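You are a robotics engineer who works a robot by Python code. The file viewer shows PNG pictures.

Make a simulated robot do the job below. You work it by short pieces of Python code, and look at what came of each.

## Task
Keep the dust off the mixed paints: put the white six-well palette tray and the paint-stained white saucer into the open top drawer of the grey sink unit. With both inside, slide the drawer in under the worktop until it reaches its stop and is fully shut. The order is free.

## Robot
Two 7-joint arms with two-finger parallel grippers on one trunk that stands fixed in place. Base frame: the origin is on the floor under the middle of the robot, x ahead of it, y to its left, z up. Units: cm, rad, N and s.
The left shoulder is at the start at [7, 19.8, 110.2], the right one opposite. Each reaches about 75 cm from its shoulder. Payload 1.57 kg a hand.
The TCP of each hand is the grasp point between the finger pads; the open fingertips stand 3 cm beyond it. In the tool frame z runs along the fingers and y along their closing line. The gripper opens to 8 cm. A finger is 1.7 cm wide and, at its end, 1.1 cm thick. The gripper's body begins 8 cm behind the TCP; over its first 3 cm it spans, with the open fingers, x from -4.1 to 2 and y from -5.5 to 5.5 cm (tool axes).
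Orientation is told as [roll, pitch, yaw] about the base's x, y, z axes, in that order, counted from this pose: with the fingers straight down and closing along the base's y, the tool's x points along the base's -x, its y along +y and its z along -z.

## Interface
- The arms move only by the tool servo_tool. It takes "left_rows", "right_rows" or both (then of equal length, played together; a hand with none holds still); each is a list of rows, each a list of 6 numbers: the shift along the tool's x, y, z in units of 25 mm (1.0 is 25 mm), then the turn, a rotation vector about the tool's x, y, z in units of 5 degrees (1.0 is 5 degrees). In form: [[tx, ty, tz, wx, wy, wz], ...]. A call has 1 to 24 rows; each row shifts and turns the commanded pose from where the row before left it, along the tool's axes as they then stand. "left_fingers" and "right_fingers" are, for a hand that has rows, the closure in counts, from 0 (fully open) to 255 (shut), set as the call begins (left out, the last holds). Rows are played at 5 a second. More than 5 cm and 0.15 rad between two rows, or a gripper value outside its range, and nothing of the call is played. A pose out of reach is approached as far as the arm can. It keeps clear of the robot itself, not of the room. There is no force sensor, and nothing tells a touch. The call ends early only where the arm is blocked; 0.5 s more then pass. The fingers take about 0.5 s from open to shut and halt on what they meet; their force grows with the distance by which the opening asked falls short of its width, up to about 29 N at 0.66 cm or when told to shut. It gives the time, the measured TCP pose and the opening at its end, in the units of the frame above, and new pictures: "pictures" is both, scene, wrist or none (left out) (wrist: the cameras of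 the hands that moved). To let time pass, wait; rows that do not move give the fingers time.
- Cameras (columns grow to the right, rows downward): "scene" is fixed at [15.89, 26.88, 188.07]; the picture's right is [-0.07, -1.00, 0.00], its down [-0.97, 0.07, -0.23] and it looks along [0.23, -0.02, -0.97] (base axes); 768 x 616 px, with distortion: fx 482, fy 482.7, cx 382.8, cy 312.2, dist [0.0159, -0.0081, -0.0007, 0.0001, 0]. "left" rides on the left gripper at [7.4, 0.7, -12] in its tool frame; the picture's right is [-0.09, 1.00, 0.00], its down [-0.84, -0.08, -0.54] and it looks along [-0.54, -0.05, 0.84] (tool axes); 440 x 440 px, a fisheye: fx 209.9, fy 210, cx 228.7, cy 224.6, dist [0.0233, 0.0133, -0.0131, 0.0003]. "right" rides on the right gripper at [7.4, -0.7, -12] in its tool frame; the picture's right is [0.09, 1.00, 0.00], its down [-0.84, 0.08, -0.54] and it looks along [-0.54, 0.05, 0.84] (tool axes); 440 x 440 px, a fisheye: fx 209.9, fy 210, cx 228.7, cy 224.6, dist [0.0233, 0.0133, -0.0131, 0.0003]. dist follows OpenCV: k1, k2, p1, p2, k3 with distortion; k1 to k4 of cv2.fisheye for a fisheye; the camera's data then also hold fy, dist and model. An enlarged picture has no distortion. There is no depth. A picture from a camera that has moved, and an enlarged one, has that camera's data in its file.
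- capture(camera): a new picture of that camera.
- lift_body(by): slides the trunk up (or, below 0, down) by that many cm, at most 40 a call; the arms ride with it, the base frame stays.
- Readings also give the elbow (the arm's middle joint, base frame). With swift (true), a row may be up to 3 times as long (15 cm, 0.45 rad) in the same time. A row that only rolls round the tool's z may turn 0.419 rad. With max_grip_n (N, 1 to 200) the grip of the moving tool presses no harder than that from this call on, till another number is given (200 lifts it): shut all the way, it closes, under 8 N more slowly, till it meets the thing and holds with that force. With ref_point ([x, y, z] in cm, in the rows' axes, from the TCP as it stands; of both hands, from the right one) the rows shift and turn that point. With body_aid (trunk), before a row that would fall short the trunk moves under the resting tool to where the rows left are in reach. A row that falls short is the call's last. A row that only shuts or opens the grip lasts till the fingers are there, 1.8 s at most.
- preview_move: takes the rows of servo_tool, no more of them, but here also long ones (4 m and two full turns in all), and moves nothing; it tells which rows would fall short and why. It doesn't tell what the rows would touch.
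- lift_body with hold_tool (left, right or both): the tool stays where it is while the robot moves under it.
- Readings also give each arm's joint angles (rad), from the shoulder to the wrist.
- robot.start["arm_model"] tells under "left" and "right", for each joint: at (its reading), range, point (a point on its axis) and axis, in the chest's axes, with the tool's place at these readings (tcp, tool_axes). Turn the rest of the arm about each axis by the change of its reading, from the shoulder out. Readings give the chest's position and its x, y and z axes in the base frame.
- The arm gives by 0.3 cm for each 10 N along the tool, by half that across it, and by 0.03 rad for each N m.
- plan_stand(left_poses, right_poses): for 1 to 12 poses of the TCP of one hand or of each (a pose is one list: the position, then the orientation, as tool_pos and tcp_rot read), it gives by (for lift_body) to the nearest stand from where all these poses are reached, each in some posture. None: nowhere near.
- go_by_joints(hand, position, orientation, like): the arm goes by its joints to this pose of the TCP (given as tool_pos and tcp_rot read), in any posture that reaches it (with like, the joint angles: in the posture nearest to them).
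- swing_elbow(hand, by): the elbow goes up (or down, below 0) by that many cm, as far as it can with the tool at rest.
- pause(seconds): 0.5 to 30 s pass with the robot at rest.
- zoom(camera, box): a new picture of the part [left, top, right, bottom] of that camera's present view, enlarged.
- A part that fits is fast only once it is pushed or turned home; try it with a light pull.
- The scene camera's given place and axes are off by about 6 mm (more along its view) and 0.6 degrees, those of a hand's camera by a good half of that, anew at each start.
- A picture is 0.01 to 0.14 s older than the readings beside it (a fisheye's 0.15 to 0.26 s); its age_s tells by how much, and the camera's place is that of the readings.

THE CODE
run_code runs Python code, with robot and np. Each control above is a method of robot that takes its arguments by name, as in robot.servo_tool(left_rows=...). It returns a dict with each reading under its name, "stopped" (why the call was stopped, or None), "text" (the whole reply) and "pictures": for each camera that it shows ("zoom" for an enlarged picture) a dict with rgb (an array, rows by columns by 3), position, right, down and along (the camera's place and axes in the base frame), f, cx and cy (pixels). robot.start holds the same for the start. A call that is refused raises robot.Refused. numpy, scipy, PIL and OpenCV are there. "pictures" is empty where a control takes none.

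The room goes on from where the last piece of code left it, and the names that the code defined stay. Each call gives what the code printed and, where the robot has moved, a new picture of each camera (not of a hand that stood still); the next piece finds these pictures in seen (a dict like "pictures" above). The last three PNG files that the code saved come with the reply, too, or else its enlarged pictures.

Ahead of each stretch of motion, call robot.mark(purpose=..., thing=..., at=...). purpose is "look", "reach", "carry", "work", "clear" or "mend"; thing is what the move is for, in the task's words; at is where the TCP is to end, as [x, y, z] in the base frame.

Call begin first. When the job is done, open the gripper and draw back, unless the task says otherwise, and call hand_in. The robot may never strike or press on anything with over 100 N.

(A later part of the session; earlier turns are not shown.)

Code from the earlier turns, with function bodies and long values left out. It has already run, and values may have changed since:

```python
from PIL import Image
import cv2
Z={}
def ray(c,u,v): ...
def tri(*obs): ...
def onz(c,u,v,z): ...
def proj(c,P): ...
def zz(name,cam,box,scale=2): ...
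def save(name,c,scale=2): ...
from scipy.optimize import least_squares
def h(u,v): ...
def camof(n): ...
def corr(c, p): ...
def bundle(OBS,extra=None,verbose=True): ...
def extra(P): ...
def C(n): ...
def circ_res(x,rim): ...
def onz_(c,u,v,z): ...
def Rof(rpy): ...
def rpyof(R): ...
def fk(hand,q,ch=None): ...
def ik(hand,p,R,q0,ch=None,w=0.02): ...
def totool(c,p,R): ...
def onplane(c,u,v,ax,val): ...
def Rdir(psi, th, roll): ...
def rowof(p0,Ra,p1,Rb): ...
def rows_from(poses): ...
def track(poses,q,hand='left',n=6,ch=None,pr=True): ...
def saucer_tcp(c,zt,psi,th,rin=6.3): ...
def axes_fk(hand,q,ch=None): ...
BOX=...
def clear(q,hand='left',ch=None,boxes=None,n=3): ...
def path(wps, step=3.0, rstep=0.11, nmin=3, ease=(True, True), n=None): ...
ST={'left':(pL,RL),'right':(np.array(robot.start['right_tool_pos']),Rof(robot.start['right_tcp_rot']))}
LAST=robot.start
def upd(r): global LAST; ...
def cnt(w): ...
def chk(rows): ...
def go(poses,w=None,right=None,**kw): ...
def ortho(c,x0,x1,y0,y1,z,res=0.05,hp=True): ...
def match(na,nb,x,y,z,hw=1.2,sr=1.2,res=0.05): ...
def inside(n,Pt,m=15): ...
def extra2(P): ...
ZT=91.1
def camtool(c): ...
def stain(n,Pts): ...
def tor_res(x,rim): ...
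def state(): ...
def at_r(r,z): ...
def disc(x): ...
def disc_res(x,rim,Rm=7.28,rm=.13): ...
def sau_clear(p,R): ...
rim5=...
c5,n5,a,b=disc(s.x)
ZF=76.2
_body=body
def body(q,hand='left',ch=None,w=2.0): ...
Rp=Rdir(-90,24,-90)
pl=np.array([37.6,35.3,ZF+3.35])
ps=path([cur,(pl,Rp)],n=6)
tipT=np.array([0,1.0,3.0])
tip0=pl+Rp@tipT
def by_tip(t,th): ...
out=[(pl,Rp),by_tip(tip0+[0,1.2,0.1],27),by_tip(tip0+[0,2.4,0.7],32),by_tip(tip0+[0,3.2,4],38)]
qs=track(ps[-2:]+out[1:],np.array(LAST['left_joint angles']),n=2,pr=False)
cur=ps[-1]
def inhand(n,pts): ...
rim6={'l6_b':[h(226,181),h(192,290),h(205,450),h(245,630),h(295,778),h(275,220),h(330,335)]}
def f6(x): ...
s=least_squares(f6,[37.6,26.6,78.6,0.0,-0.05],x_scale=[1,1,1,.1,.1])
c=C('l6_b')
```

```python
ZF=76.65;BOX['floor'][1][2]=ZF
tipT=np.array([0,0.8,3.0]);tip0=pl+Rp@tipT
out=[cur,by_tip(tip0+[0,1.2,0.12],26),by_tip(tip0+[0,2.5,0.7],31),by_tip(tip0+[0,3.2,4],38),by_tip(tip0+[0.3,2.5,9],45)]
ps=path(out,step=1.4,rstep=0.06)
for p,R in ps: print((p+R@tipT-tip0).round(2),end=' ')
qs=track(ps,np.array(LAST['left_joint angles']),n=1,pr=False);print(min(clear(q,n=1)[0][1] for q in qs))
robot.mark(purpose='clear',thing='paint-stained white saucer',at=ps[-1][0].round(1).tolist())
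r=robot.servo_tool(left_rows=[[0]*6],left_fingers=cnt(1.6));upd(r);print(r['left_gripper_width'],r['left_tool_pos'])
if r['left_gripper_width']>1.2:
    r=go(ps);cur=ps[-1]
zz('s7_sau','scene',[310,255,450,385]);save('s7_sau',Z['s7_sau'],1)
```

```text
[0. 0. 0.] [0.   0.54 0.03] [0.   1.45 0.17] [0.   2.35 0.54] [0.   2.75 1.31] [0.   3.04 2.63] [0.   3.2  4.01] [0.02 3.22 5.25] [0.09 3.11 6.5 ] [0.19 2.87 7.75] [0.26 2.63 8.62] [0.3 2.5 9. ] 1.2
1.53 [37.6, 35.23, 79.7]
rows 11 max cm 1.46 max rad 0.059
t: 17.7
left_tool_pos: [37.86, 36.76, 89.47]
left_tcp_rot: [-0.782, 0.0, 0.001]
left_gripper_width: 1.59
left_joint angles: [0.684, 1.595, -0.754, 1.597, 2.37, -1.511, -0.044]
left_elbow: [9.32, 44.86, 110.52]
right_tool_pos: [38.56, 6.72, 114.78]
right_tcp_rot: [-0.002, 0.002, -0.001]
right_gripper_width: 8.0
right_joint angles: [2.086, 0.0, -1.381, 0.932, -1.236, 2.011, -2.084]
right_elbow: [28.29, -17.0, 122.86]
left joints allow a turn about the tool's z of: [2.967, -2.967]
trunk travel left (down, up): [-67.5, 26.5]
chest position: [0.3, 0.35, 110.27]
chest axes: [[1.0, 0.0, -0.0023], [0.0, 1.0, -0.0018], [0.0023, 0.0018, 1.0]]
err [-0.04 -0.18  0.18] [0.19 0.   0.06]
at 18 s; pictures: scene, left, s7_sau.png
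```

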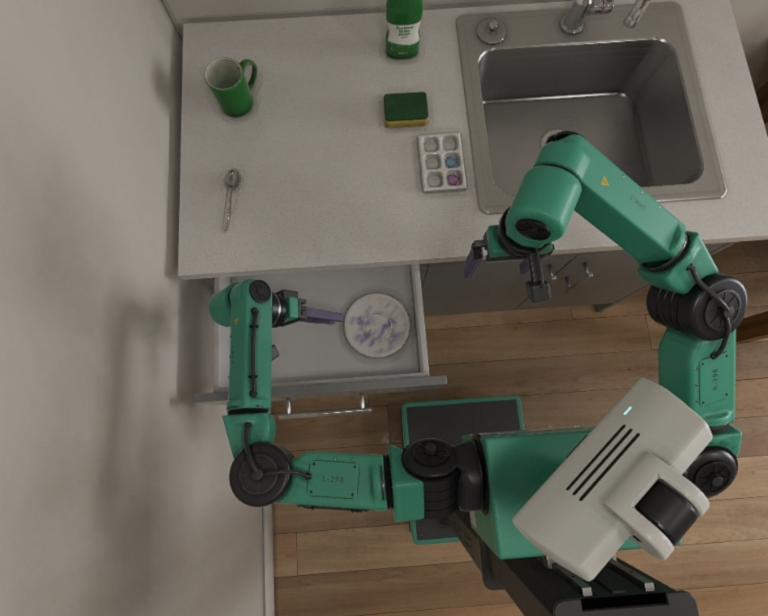

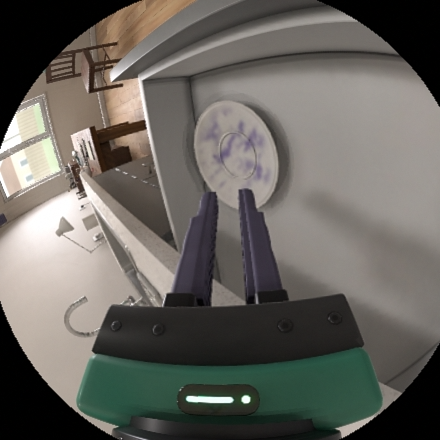

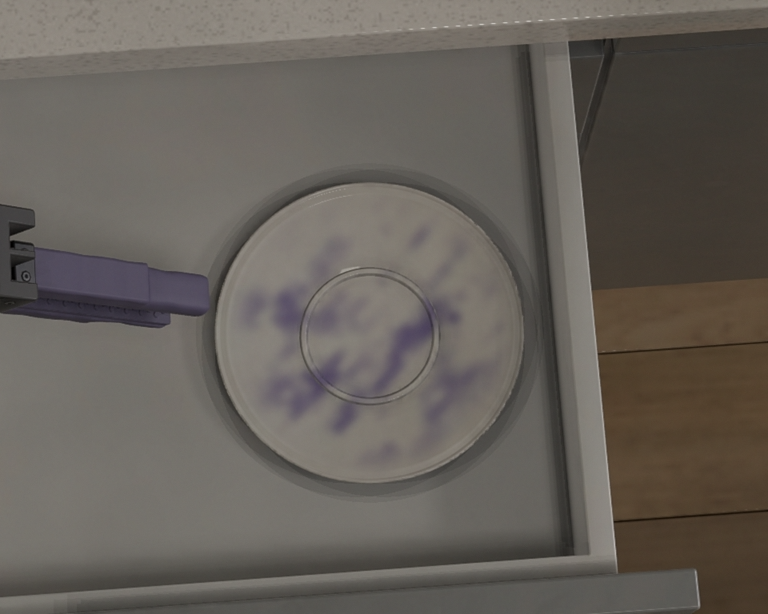

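```python
sp=C('s_pal2')
for nm,uv in dict(nl=(219,549),nr=(581,528),fl=(172,86),fr=(525,65),wR=(365,305),wL=(218,310),wfloorR=(345,315),wfloorL=(240,320)).items(): print(nm,onz(sp,*uv,92.05 if 'floor' not in nm else 91.35))
c=C('l2_pal');print('height',onplane(c,*h(727,399),0,63.4),onplane(c,*h(748,402),0,63.4),onplane(c,*h(667,236),0,63.4),onplane(c,*h(689,239),0,63.4))
print('sink edge',onz(sp,632,300,ZT))
def pal_tcp(corner,th,psi=0):
    R=Rdir(psi,th,0);return np.array(corner)-R@[0.85,0,3],R
for th in (64,62,60,58):
    gP,RP=pal_tcp([70.0,7.7,ZT+0.35],th)
    preP=gP+[-1.2,0,3.6]
    wps=[cur,(np.array([41.5,33,99.5]),Rdir(-55,58,-55)),(np.array([57,16,101.5]),Rdir(-12,th,-12)),(preP,RP),(gP,RP)]
    print(th,gP.round(2));qs=track(wps,np.array(LAST['left_joint angles']))
    pR=ST['right'];rw=[pR,(pR[0]+[-2,-9,0],pR[1]),(pR[0]+[-4,-18,0],pR[1])];rw+=[rw[-1]]*2
    print(robot.preview_move(left_rows=rows_from(wps),right_rows=rows_from(rw))['text'])
```

```text
nl [63.46 14.53 92.05]
nr [63.38  5.3  92.05]
fl [76.65 14.56 92.05]
fr [76.6   5.3  92.05]
wR [70.01 10.16 92.05]
wL [70.14 13.95 92.05]
wfloorR [70.16 10.58 91.35]
wfloorL [70.21 13.31 91.35]
height [63.4  14.34 92.24] [63.4  14.39 91.08] [63.4   5.21 92.26] [63.4   5.09 91.07]
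sink edge [70.19  3.04 91.1 ]
64 [69.45  7.7  94.52]
1 err 0.0 q [ 0.79  1.8  -0.57  2.06  2.15 -1.24  0.32] elbow [  6.  44. 115.] wrist [ 35.  42. 117.]
2 err 0.0 q [ 1.31  0.7  -0.96  1.77  1.13 -1.69  0.89] elbow [ 27.  34. 106.] wrist [ 48.  18. 120.]
3 err 0.0 q [ 1.54  0.05 -1.23  0.75  1.02 -1.42  0.66] elbow [ 32.  18. 110.] wrist [ 59.   8. 117.]
4 err 0.0 q [ 1.53 -0.06 -1.28  0.52  1.05 -1.29  0.58] elbow [ 32.  16. 110.] wrist [ 60.   8. 113.]
every row is in reach
62 [69.34  7.7  94.5 ]
1 err 0.0 q [ 0.79  1.8  -0.57  2.06  2.15 -1.24  0.32] elbow [  6.  44. 115.] wrist [ 35.  42. 117.]
2 err 0.0 q [ 1.29  0.72 -0.95  1.81  1.11 -1.67  0.9 ] elbow [ 27.  35. 106.] wrist [ 47.  18. 120.]
3 err 0.0 q [ 1.5   0.11 -1.22  0.87  0.97 -1.42  0.71] elbow [ 32.  20. 109.] wrist [ 58.   8. 117.]
4 err 0.0 q [ 1.47  0.04 -1.25  0.73  0.97 -1.31  0.67] elbow [ 32.  18. 109.] wrist [ 59.   8. 113.]
every row is in reach
60 [69.24  7.7  94.47]
1 err 0.0 q [ 0.79  1.8  -0.57  2.06  2.15 -1.24  0.32] elbow [  6.  44. 115.] wrist [ 35.  42. 117.]
2 err 0.0 q [ 1.26  0.74 -0.94  1.85  1.08 -1.64  0.91] elbow [ 27.  35. 106.] wrist [ 47.  18. 120.]
3 err 0.0 q [ 1.47  0.15 -1.21  0.97  0.93 -1.41  0.75] elbow [ 32.  21. 109.] wrist [ 58.   8. 116.]
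4 err 0.0 q [ 1.44  0.1  -1.25  0.85  0.92 -1.31  0.72] elbow [ 32.  20. 108.] wrist [ 59.   8. 113.]
every row is in reach
58 [69.13  7.7  94.44]
1 err 0.0 q [ 0.79  1.8  -0.57  2.06  2.15 -1.24  0.32] elbow [  6.  44. 115.] wrist [ 35.  42. 117.]
2 err 0.0 q [ 1.24  0.76 -0.94  1.88  1.05 -1.61  0.92] elbow [ 26.  35. 105.] wrist [ 46.  18. 119.]
3 err 0.0 q [ 1.44  0.19 -1.2   1.05  0.89 -1.4   0.79] elbow [ 32.  22. 108.] wrist [ 57.   8. 116.]
4 err 0.0 q [ 1.41  0.15 -1.24  0.94  0.87 -1.3   0.77] elbow [ 32.  21. 107.] wrist [ 58.   8. 112.]
every row is in reach
at 18 s; pictures: scene
```

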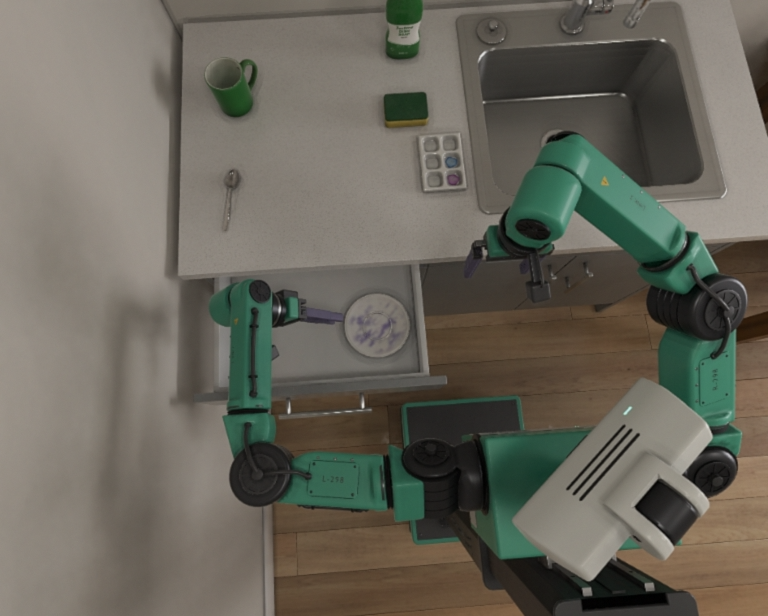

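```python
THP=62
gP,RP=pal_tcp([70.0,7.7,ZT+0.35],THP);preP=gP+[-1.2,0,3.4]
wps=[cur,(np.array([41.5,33,98.5]),Rdir(-60,55,-60)),(np.array([57,16.5,101.0]),Rdir(-15,THP,-15)),(preP,RP)]
ps=path(wps,step=2.6,rstep=0.11);N=len(ps)-1
pR=ST['right'];rp=path([pR,(pR[0]+[-4,-17,0],pR[1])],n=11);rp+= [rp[-1]]*(N-11)
qs=track(ps,np.array(LAST['left_joint angles']),n=1,pr=False);qr=track(rp,np.array(LAST['right_joint angles']),hand='right',n=1,pr=False)
mn=99
for (p,R),q,q2,(p2,R2) in zip(ps[1:],qs,qr,rp[1:]):
    A=body(q);B=body(q2,'right')+[('f',p2+R2@[0,y,z],1.2) for y in (-4.6,4.6) for z in (2,-3)]
    d=min(np.linalg.norm(a[1]-b[1])-a[2]-b[2] for a in A for b in B)
    tips=np.array([p+R@[0,y,3] for y in (-4.4,4.4)]);lo,hi=map(np.array,BOX['top'])
    dt=np.linalg.norm(np.maximum(0,np.maximum(lo-tips,tips-hi)),axis=1).min()
    print(p.round(1),'arms',round(d,1),'tips',round(dt,1),clear(q,n=1));mn=min(mn,d,dt)
pv=robot.preview_move(left_rows=rows_from(ps),right_rows=rows_from(rp))['text'];print(pv)
if mn>2.5 and 'every row' in pv:
    robot.mark(purpose='reach',thing='white six-well palette tray',at=preP.round(1).tolist())
    r=go(ps,w=6.6,right=rp);cur=ps[-1];curR=rp[-1];print(state()[0]-cur[0])
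    zz('l8_pal','left',[150,120,310,280]);save('l8_pal',Z['l8_pal'])
```

```text
[38.1 36.7 90.3] arms 29.3 tips 10.3 [(('body', 'top'), 6.4)]
[38.6 36.1 92.4] arms 28.8 tips 9.4 [(('body', 'top'), 7.3)]
[39.4 35.3 95. ] arms 28.2 tips 8.2 [(('body', 'top'), 9.5)]
[40.3 34.3 97.2] arms 27.9 tips 7.2 [(('body', 'top'), 11.7)]
[41.3 33.2 98.4] arms 27.9 tips 6.4 [(('body', 'top'), 13.1)]
[42.5 31.9 98.9] arms 27.9 tips 5.7 [(('body', 'top'), 13.8)]
[43.9 30.3 99.4] arms 27.8 tips 5.0 [(('body', 'top'), 14.4)]
[45.5 28.5 99.8] arms 27.7 tips 4.8 [(('body', 'top'), 14.7)]
[ 47.2  26.6 100.2] arms 27.5 tips 5.1 [(('body', 'top'), 14.5)]
[ 49.   24.6 100.4] arms 26.1 tips 5.5 [(('elbow', 'front'), 12.8)]
[ 50.9  22.6 100.7] arms 24.1 tips 5.9 [(('elbow', 'front'), 11.2)]
[ 52.8  20.6 100.8] arms 21.7 tips 6.3 [(('elbow', 'front'), 10.5)]
[ 54.7  18.6 101. ] arms 19.5 tips 6.5 [(('elbow', 'front'), 10.5)]
[ 56.6  16.9 101. ] arms 17.4 tips 6.7 [(('elbow', 'front'), 10.9)]
[ 58.4  15.2 100.9] arms 15.8 tips 6.7 [(('elbow', 'front'), 11.6)]
[ 60.3  13.6 100.6] arms 14.7 tips 6.5 [(('elbow', 'front'), 12.3)]
[ 62.2  12.1 100.1] arms 14.1 tips 6.1 [(('elbow', 'front'), 13.1)]
[64.2 10.6 99.5] arms 14.1 tips 5.6 [(('cam', 'top'), 13.7)]
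[66.1  9.1 98.7] arms 14.7 tips 4.9 [(('cam', 'top'), 12.9)]
[67.5  8.1 98.2] arms 15.2 tips 4.4 [(('cam', 'top'), 12.4)]
[68.1  7.7 97.9] arms 15.0 tips 4.1 [(('cam', 'top'), 12.1)]
every row is in reach
rows 21 max cm 2.89 max rad 0.103
t: 23.1
left_tool_pos: [68.07, 7.7, 97.98]
left_tcp_rot: [0.004, -0.488, 0.004]
left_gripper_width: 6.66
left_joint angles: [1.47, 0.103, -1.15, 0.897, 0.904, -1.447, 0.71]
left_elbow: [32.04, 19.58, 108.38]
right_tool_pos: [34.35, -10.51, 114.9]
right_tcp_rot: [0.0, 0.002, -0.001]
right_gripper_width: 8.0
right_joint angles: [2.349, 0.709, -1.695, 1.6, -0.953, 1.925, -2.173]
right_elbow: [22.26, -33.93, 124.66]
left joints allow a turn about the tool's z of: [3.84, -2.443]
right joints allow a turn about the tool's z of: [5.411, -0.873]
trunk travel left (down, up): [-67.5, 26.5]
chest position: [0.3, 0.02, 110.19]
chest axes: [[1.0, 0.0, -0.0031], [0.0, 1.0, 0.0003], [0.0031, -0.0003, 1.0]]
err [-0.07  0.    0.08] [0.2  0.04 0.34]
[-0.08205349 -0.09827538 -0.00300191]
at 23 s; pictures: scene, right, left, l8_pal.png
```

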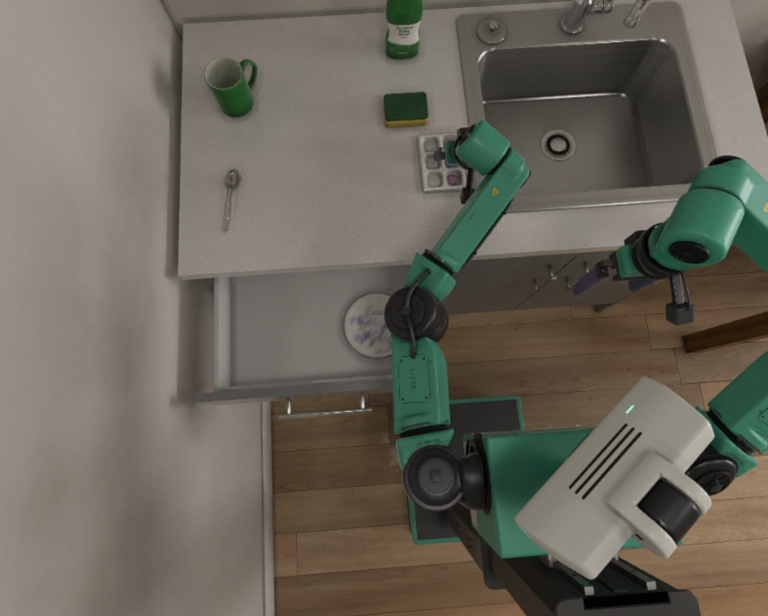

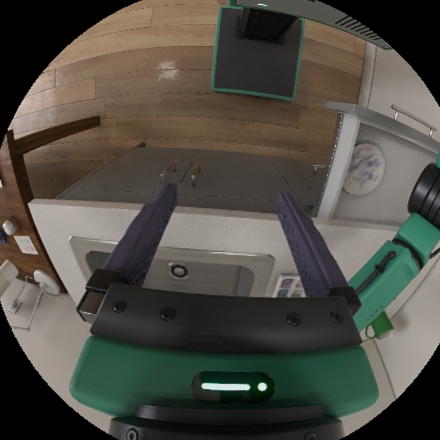

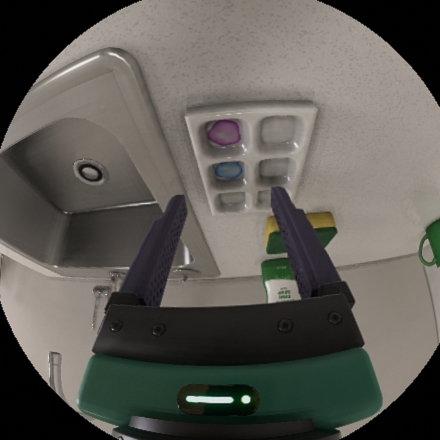

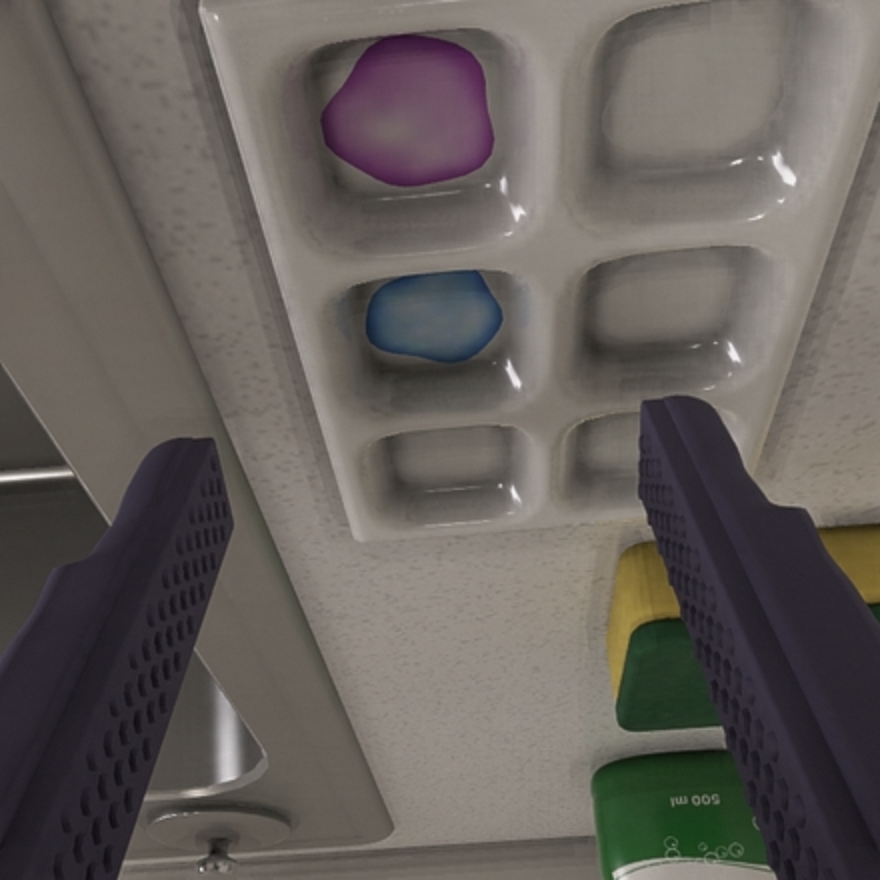

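```python
zz('l8_b','left',[170,70,335,235]);save('l8_b',Z['l8_b'])
for (x,y) in [(61.5,8),(61.5,12),(61,15),(65,16.5),(69,16.5)]:
    print(x,y,[(z,)+tuple(np.round(v,2) for v in match('s_pal','l8_b',x,y,z,hw=0.7,sr=0.7,res=0.03)) for z in (ZT,)])
c=C('l8_pal')
print('nr',tri((c,*h(201,5)),(C('s_pal2'),581,528)),'fr',tri((c,*h(356,541)),(C('s_pal2'),525,65)))
print('blue',tri((c,*h(434,318)),(C('s_pal2'),452,313)), 'blue right tip',tri((c,*h(502,316)),(C('s_pal2'),403,313)))
for nm,uv in dict(nr=(201,5),fr=(356,541),wellR=(562,340),wellL=(785,310),wellN=(680,247)).items(): print(nm,onz(c,*h(*uv),92.2))
for nm,uv in dict(floorR=(592,315),floorL=(735,295)).items(): print(nm,onz(c,*h(*uv),91.4))
pc,Rc=camtool(Z['l8_pal']);t=totool(c,pc,Rc)
print(onplane(t,*h(214,438),2,3),onplane(t,*h(642,402),2,3))
o=ortho(C('l8_b'),62,78,2,16.5,92.2,res=0.02,hp=False)[::-1,::-1].astype(np.uint8).copy()
for y in range(3,17): cv2.line(o,(int((16.5-y)/0.02),0),(int((16.5-y)/0.02),12),(255,0,0),1);cv2.putText(o,str(y),(int((16.5-y)/0.02)-6,26),0,.45,(255,0,0))
for x in range(63,78): cv2.line(o,(0,int((78-x)/0.02)),(12,int((78-x)/0.02)),(255,0,0),1);cv2.putText(o,str(x),(14,int((78-x)/0.02)+4),0,.45,(255,0,0))
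Image.fromarray(o).save('ortho.png')
```

```text
61.5 8 [(91.1, array([ 0.02, -0.01]), np.float32(0.95))]
61.5 12 [(91.1, array([ 0.02, -0.04]), np.float32(0.94))]
61 15 [(91.1, array([-0.13, -0.43]), np.float32(0.21))]
65 16.5 [(91.1, array([-0.01, -0.07]), np.float32(0.88))]
69 16.5 [(91.1, array([-0.04, -0.1 ]), np.float32(0.8))]
nr (array([62.8 ,  5.58, 93.21]), [0.02, 0.02]) fr (array([76.47,  5.38, 92.25]), [0.03, 0.03])
blue (array([69.84,  7.85, 91.68]), [0.02, 0.02]) blue right tip (array([69.94,  9.11, 91.68]), [0.03, 0.03])
nr [63.39  5.36 92.2 ]
fr [76.54  5.39 92.2 ]
wellR [70.17 10.14 92.2 ]
wellL [69.91 14.12 92.2 ]
wellN [68.19 12.03 92.2 ]
floorR [70.44 10.8  91.4 ]
floorL [70.26 13.45 91.4 ]
[ 0.8  -3.38  3.  ] [0.78 3.48 3.  ]
at 23 s; pictures: l8_b.png, ortho.png
```

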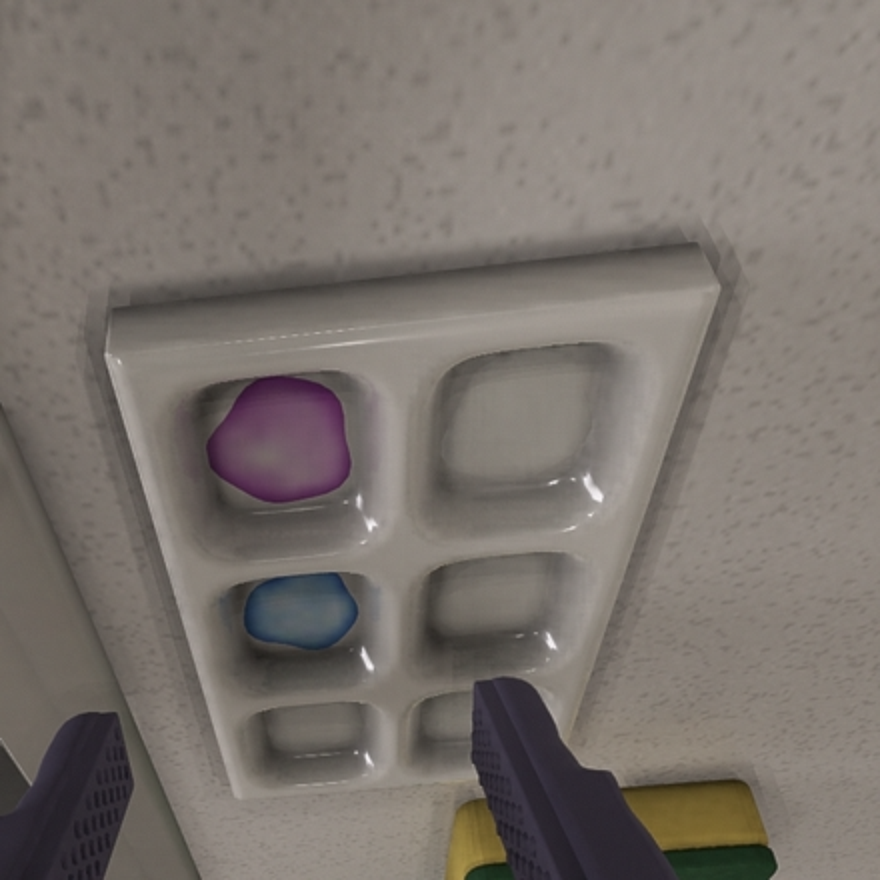

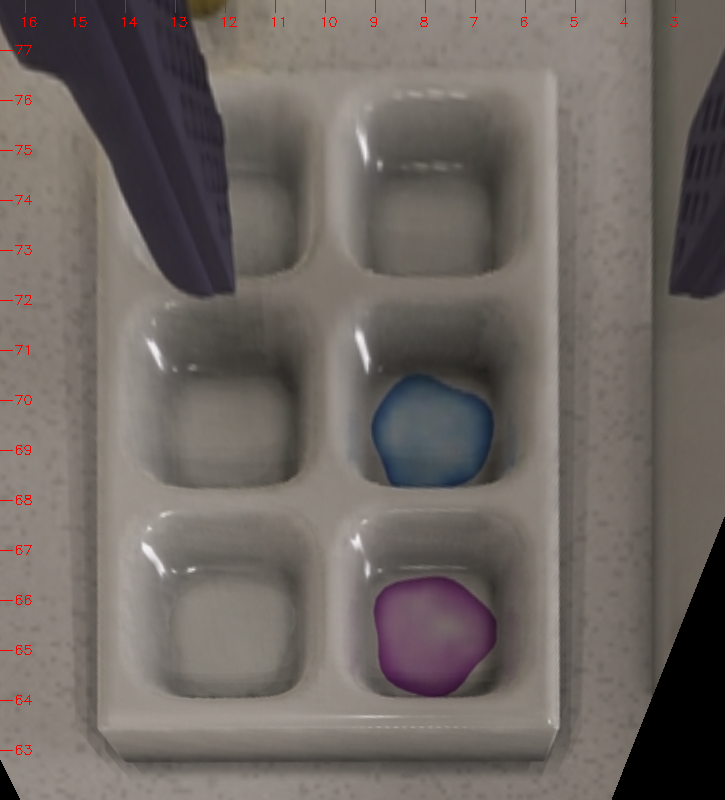

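```python
gP,RP=pal_tcp([70.05,7.95,91.43],THP)
ps=path([cur,(gP+[-0.15,0,1.2],RP),(gP,RP)],n=7)
robot.mark(purpose='reach',thing='white six-well palette tray',at=gP.round(1).tolist())
r=go(ps);cur=ps[-1];e=state()[0]-cur[0];print(e)
zz('l9_a','left',[150,120,310,280]);save('l9_a',Z['l9_a'])
if abs(e[2])<0.3 and abs(r['left_tool_pos'][2]-gP[2])<0.35:
    r=robot.servo_tool(left_rows=[[0]*6],left_fingers=255,max_grip_n=25);upd(r);print(r['left_gripper_width'],r['left_tool_pos'],r['t'])
    zz('l9_b','left',[150,120,310,280]);save('l9_b',Z['l9_b'])
```

```text
rows 7 max cm 0.73 max rad 0.0
t: 24.8
left_tool_pos: [69.41, 7.92, 94.64]
left_tcp_rot: [0.004, -0.488, 0.004]
left_gripper_width: 6.64
left_joint angles: [1.443, 0.042, -1.18, 0.747, 0.897, -1.339, 0.663]
left_elbow: [31.98, 18.42, 107.96]
right_tool_pos: [34.37, -10.46, 114.95]
right_tcp_rot: [0.0, 0.002, -0.001]
right_gripper_width: 8.0
right_joint angles: [2.349, 0.705, -1.695, 1.597, -0.953, 1.927, -2.173]
right_elbow: [22.04, -33.98, 124.85]
left joints allow a turn about the tool's z of: [3.665, -2.443]
trunk travel left (down, up): [-67.5, 26.5]
chest position: [0.29, 0.02, 110.19]
chest axes: [[1.0, 0.0, -0.003], [0.0, 1.0, 0.0003], [0.003, -0.0003, 1.0]]
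err [ 0.02 -0.03  0.16] [0.2  0.04 0.34]
[-0.1334146  -0.31749026  0.06070714]
4.94 [69.45, 7.92, 94.66] 25.9
at 26 s; pictures: scene, left, l9_a.png, l9_b.png
```

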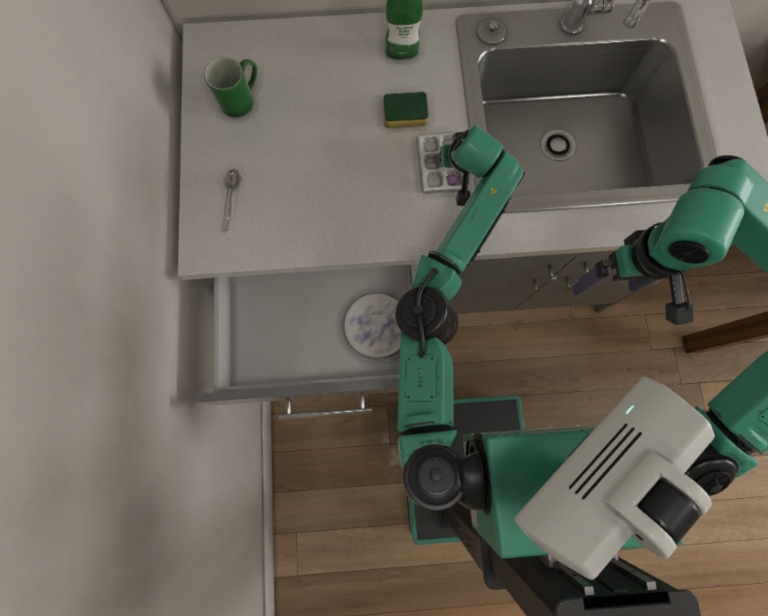

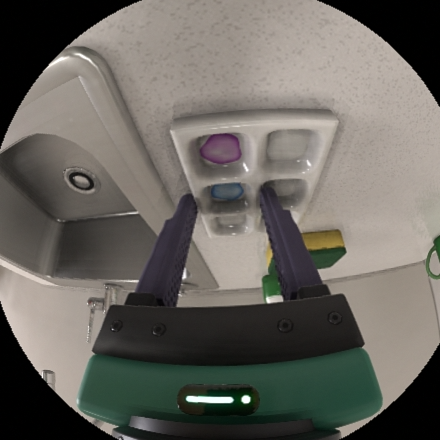

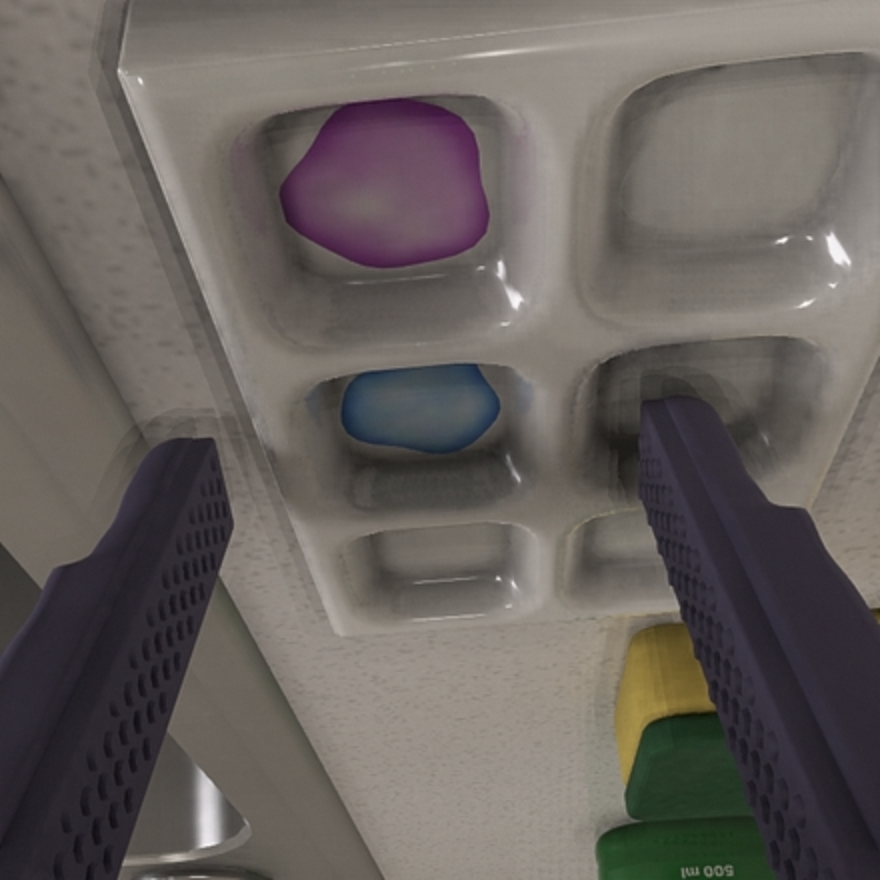

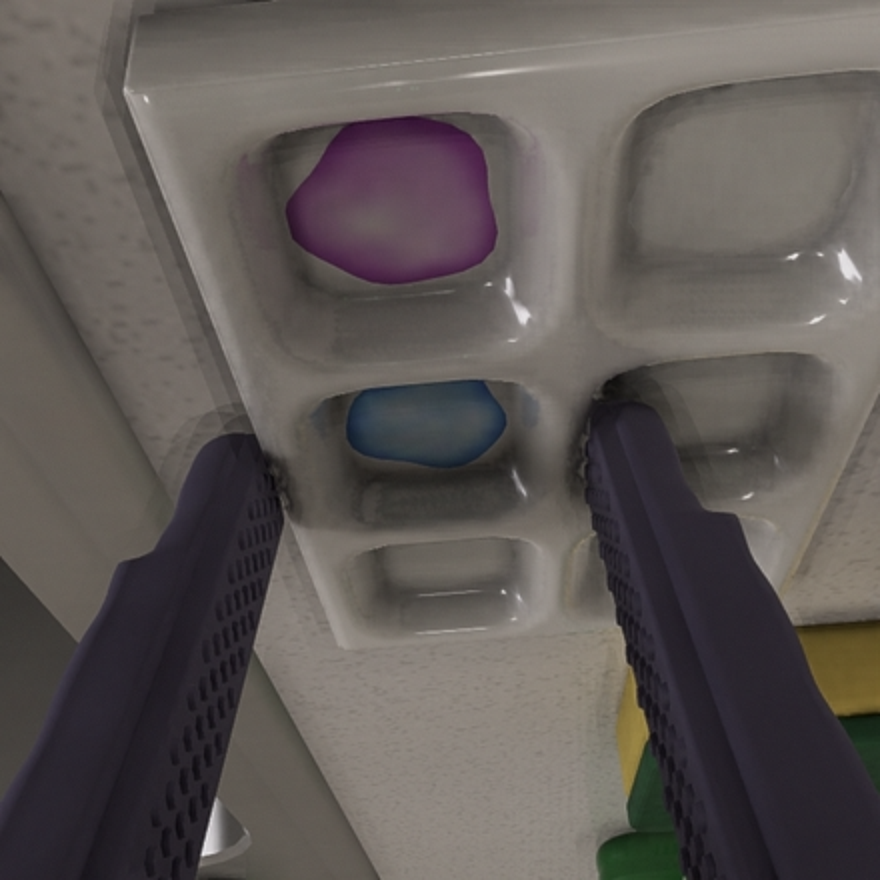

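```python
up=gP+[-1.0,0.3,3.5]
ps=path([cur,(gP+[-0.15,0,1.5],RP),(up,RP)],n=6)
robot.mark(purpose='carry',thing='white six-well palette tray',at=up.round(1).tolist())
r=go(ps);cur=ps[-1]
zz('l10_a','left',[150,120,310,280]);save('l10_a',Z['l10_a'])
zz('l10_b','left',[150,70,360,280]);save('l10_b',Z['l10_b'])
zz('s10','scene',[400,110,500,210]);save('s10',Z['s10'],1)
```

```text
rows 6 max cm 0.9 max rad 0.0
t: 29.8
left_tool_pos: [68.28, 8.13, 97.75]
left_tcp_rot: [0.002, -0.482, 0.001]
left_gripper_width: 4.9
left_joint angles: [1.532, 0.117, -1.23, 0.873, 1.002, -1.429, 0.709]
left_elbow: [32.2, 19.84, 109.12]
right_tool_pos: [34.37, -10.35, 114.72]
right_tcp_rot: [0.0, 0.003, -0.002]
right_gripper_width: 8.0
right_joint angles: [2.379, 0.691, -1.716, 1.569, -0.932, 1.937, -2.187]
right_elbow: [21.96, -33.76, 124.08]
left joints allow a turn about the tool's z of: [3.665, -2.443]
trunk travel left (down, up): [-66.4, 27.6]
chest position: [0.32, 0.04, 109.15]
chest axes: [[1.0, 0.0, -0.0031], [0.0, 1.0, 0.0003], [0.0031, -0.0003, 1.0]]
err [-0.11 -0.12 -0.23] [0.1  0.38 0.11]
at 30 s; pictures: scene, left, l10_a.png, l10_b.png, s10.png
```

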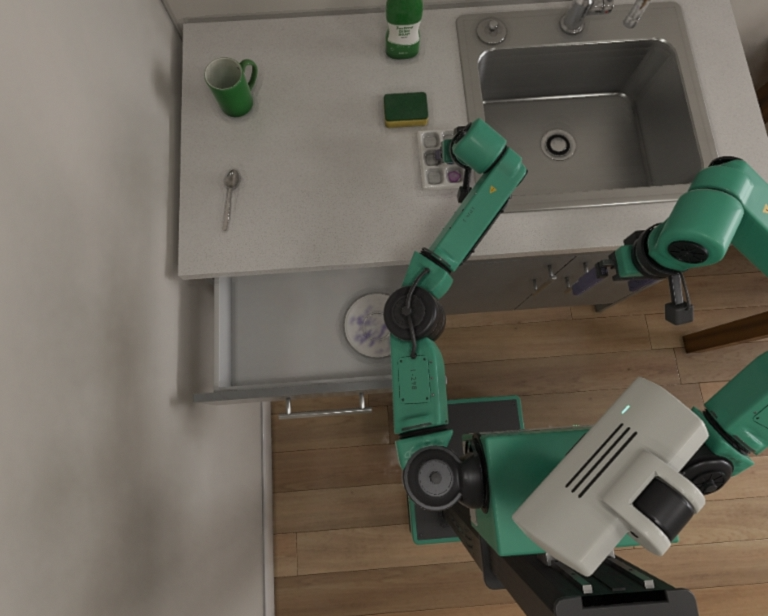

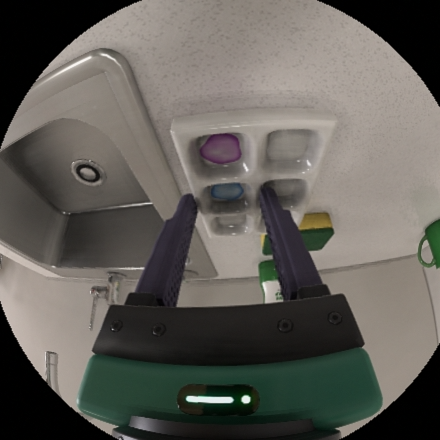

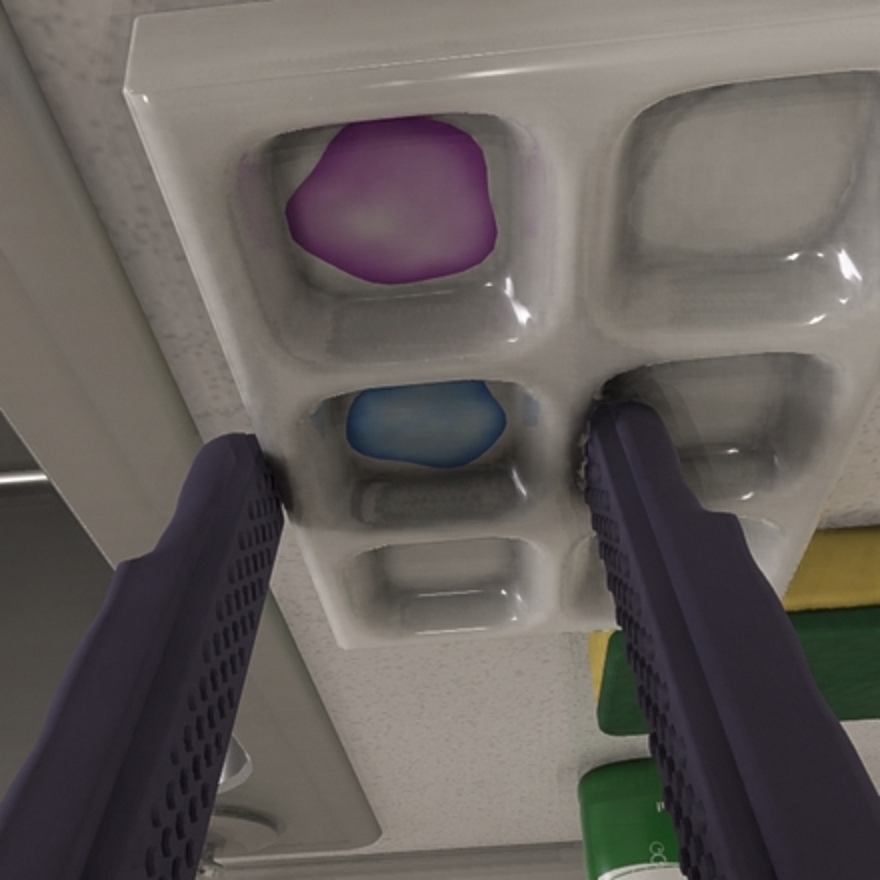

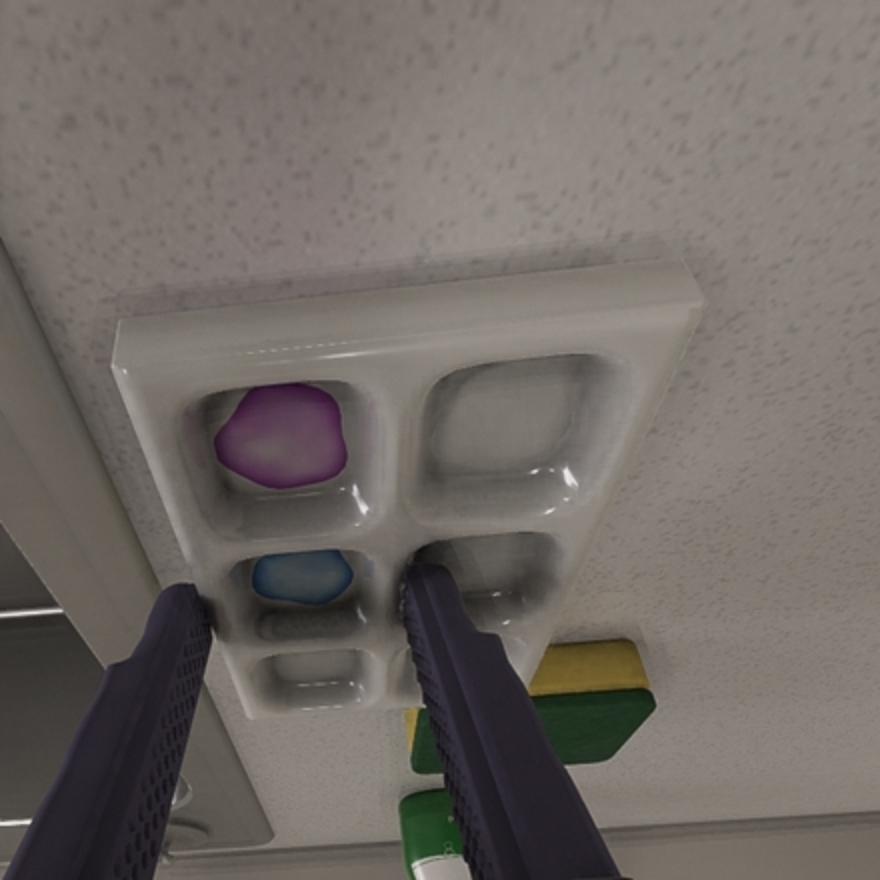

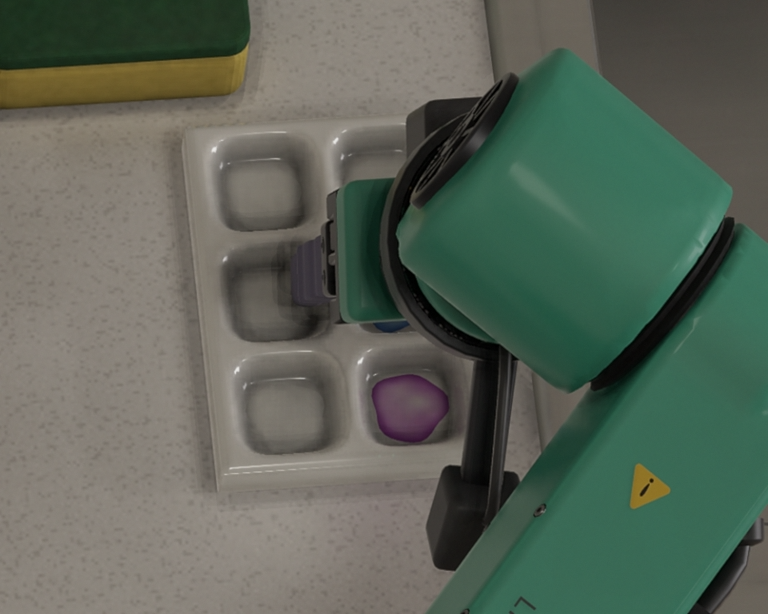

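```python
palT=(RP.T@(np.array([[x,y,z] for x in np.linspace(63.4,76.6,8) for y in (5.35,10,14.55) for z in (91.1,92.3)])-gP).T).T
def pal_clear(p,R):
    Pts=p+palT@R.T
    return min((round(float(np.linalg.norm(np.maximum(0,np.maximum(np.array(lo)-Pts,Pts-np.array(hi))),axis=1).min()),1),k) for k,(lo,hi) in BOX.items())
BOX['cab']=([50.4,-70,85],[110,65,88]);BOX['saucer']=([30,19,76],[45.2,34.1,78.8])
hovP=np.array([41.5,43.5,ZF+3.45+1.6])
wps=[cur,(np.array([56,22,98.6]),RP),(np.array([42,38.5,97.8]),RP),(np.array([38.9,42.8,93.5]),RP),(np.array([39.3,43.5,87.5]),RP),(hovP,RP)]
ps=path(wps,step=2.9,n=24);chk(rows_from(ps))
chn=np.array(LAST['chest position'])
qs=track(ps,np.array(LAST['left_joint angles']),n=1,pr=False,ch=chn)
for (p,R),q in zip(ps[1:],qs): print(p.round(1),q.round(2),pal_clear(p,R),clear(q,n=2,ch=chn))
print(robot.preview_move(left_rows=rows_from(ps))['text'])
```

```text
rows 24 max cm 2.95 max rad 0.0
[67.8  8.9 98. ] [ 1.51  0.17 -1.22  0.96  1.   -1.45  0.72] (3.6, 'top') [(('cam', 'top'), 12.2), (('body', 'top'), 13.0)]
[66.4 10.4 98.2] [ 1.47  0.28 -1.2   1.13  0.99 -1.49  0.77] (3.7, 'top') [(('cam', 'top'), 12.4), (('body', 'top'), 13.1)]
[64.6 12.4 98.3] [ 1.43  0.41 -1.17  1.32  0.99 -1.54  0.8 ] (3.8, 'top') [(('cam', 'top'), 12.5), (('body', 'top'), 13.2)]
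[62.8 14.4 98.4] [ 1.4   0.52 -1.14  1.47  1.   -1.57  0.83] (3.9, 'top') [(('cam', 'top'), 12.6), (('elbow', 'front'), 12.7)]
[61.  16.4 98.5] [ 1.36  0.62 -1.11  1.6   1.02 -1.6   0.84] (4.0, 'top') [(('elbow', 'front'), 11.9), (('cam', 'top'), 12.7)]
[59.2 18.4 98.6] [ 1.33  0.72 -1.07  1.72  1.05 -1.61  0.85] (4.1, 'top') [(('elbow', 'front'), 11.3), (('cam', 'top'), 12.9)]
[57.4 20.4 98.6] [ 1.3   0.83 -1.04  1.82  1.08 -1.62  0.85] (4.1, 'top') [(('elbow', 'front'), 10.9), (('cam', 'top'), 13.3)]
[55.7 22.4 98.6] [ 1.26  0.93 -1.01  1.92  1.11 -1.61  0.85] (4.1, 'top') [(('elbow', 'front'), 10.9), (('body', 'top'), 13.5)]
[53.9 24.4 98.6] [ 1.23  1.04 -0.98  2.    1.16 -1.59  0.84] (4.1, 'top') [(('elbow', 'front'), 11.2), (('body', 'top'), 13.5)]
[52.  26.5 98.6] [ 1.19  1.16 -0.94  2.08  1.21 -1.56  0.82] (4.1, 'top') [(('elbow', 'front'), 12.0), (('body', 'top'), 13.6)]
[50.2 28.7 98.5] [ 1.17  1.28 -0.92  2.15  1.26 -1.51  0.79] (4.0, 'top') [(('elbow', 'front'), 13.5), (('body', 'top'), 13.9)]
[48.3 30.8 98.4] [ 1.14  1.41 -0.91  2.2   1.33 -1.45  0.76] (3.9, 'top') [(('body', 'top'), 14.4), (('elbow', 'front'), 15.6)]
[46.6 32.9 98.3] [ 1.14  1.55 -0.91  2.25  1.39 -1.38  0.71] (3.8, 'top') [(('body', 'top'), 15.1), (('hand', 'top'), 16.7)]
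[44.9 34.9 98.2] [ 1.14  1.67 -0.93  2.28  1.45 -1.31  0.65] (3.7, 'top') [(('body', 'top'), 15.9), (('fore', 'wall'), 16.4)]
[43.3 36.9 98. ] [ 1.15  1.78 -0.96  2.3   1.51 -1.25  0.58] (3.5, 'top') [(('fore', 'wall'), 16.3), (('body', 'top'), 16.6)]
[41.8 38.7 97.8] [ 1.16  1.87 -0.99  2.3   1.55 -1.2   0.51] (3.3, 'top') [(('cam', 'front'), 16.2), (('fore', 'wall'), 16.5)]
[40.2 40.8 96.5] [ 1.17  1.97 -1.06  2.31  1.58 -1.12  0.43] (2.3, 'top') [(('cam', 'front'), 14.6), (('body', 'top'), 16.5)]
[39.1 42.4 94.4] [ 1.16  2.03 -1.14  2.31  1.57 -1.03  0.37] (2.1, 'top') [(('cam', 'front'), 12.3), (('cam', 'fwall'), 15.4)]
[38.9 43.1 92.2] [ 1.13  2.04 -1.21  2.3   1.52 -0.95  0.36] (2.3, 'top') [(('cam', 'front'), 10.1), (('cam', 'fwall'), 13.1)]
[39.1 43.4 89.4] [ 1.09  2.02 -1.29  2.29  1.45 -0.86  0.38] (2.2, 'top') [(('cam', 'front'), 7.4), (('cam', 'fwall'), 10.4)]
[39.4 43.5 86.7] [ 1.06  1.98 -1.35  2.26  1.36 -0.78  0.42] (3.7, 'top') [(('cam', 'front'), 4.9), (('cam', 'fwall'), 7.7)]
[40.3 43.5 84.2] [ 1.02  1.91 -1.41  2.21  1.27 -0.72  0.46] (4.1, 'floor') [(('cam', 'front'), 3.0), (('cam', 'fwall'), 5.4)]
[41.1 43.5 82.4] [ 1.    1.86 -1.44  2.16  1.22 -0.69  0.5 ] (2.4, 'floor') [(('cam', 'front'), 2.4), (('cam', 'fwall'), 4.0)]
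[41.5 43.5 81.7] [ 1.    1.83 -1.45  2.14  1.19 -0.68  0.51] (1.7, 'floor') [(('cam', 'front'), 2.3), (('cam', 'fwall'), 3.6)]
every row is in reach
at 30 s; pictures: scene
```

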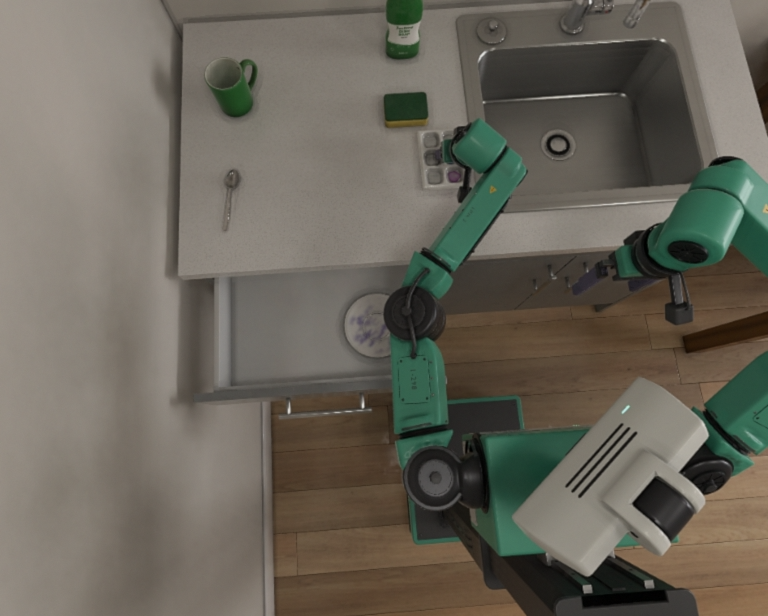

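```python
wps=[cur,(np.array([56,22,98.6]),RP),(np.array([41.3,39,98.0]),RP),(np.array([38.6,42.9,93.8]),RP),(np.array([39.1,43.5,87.5]),RP),(hovP,RP)]
ps=path(wps,step=2.9,n=24)
print(min(pal_clear(*p) for p in ps[:-2]))
robot.mark(purpose='carry',thing='white six-well palette tray',at=hovP.round(1).tolist())
r=go(ps);cur=ps[-1];print(state()[0]-cur[0])
zz('l11_a','left',[150,120,310,280]);save('l11_a',Z['l11_a'])
zz('l11_b','left',[40,40,400,400]);save('l11_b',Z['l11_b'])
zz('r11','right',[320,85,440,225]);save('r11',Z['r11'])
```

```text
(2.4, 'top')
rows 24 max cm 3.01 max rad 0.0
t: 35.5
left_tool_pos: [41.67, 43.44, 81.83]
left_tcp_rot: [0.004, -0.489, -0.001]
left_gripper_width: 4.9
left_joint angles: [0.901, 1.827, -1.389, 2.143, 1.155, -0.648, 0.555]
left_elbow: [4.24, 44.76, 112.95]
right_tool_pos: [34.41, -10.23, 114.84]
right_tcp_rot: [-0.002, 0.001, -0.001]
right_gripper_width: 8.0
right_joint angles: [2.372, 0.7, -1.724, 1.587, -0.939, 1.92, -2.187]
right_elbow: [22.01, -33.54, 124.73]
left joints allow a turn about the tool's z of: [5.934, -2.443]
trunk travel left (down, up): [-67.2, 26.8]
chest position: [0.16, 0.17, 109.84]
chest axes: [[1.0, 0.0, -0.0021], [0.0, 1.0, -0.0013], [0.0021, 0.0013, 1.0]]
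err [ 0.17 -0.06  0.13] [ 0.2  -0.02  0.05]
[-0.05409307 -0.15113467  0.15258118]
at 36 s; pictures: scene, left, l11_a.png, l11_b.png, r11.png
```

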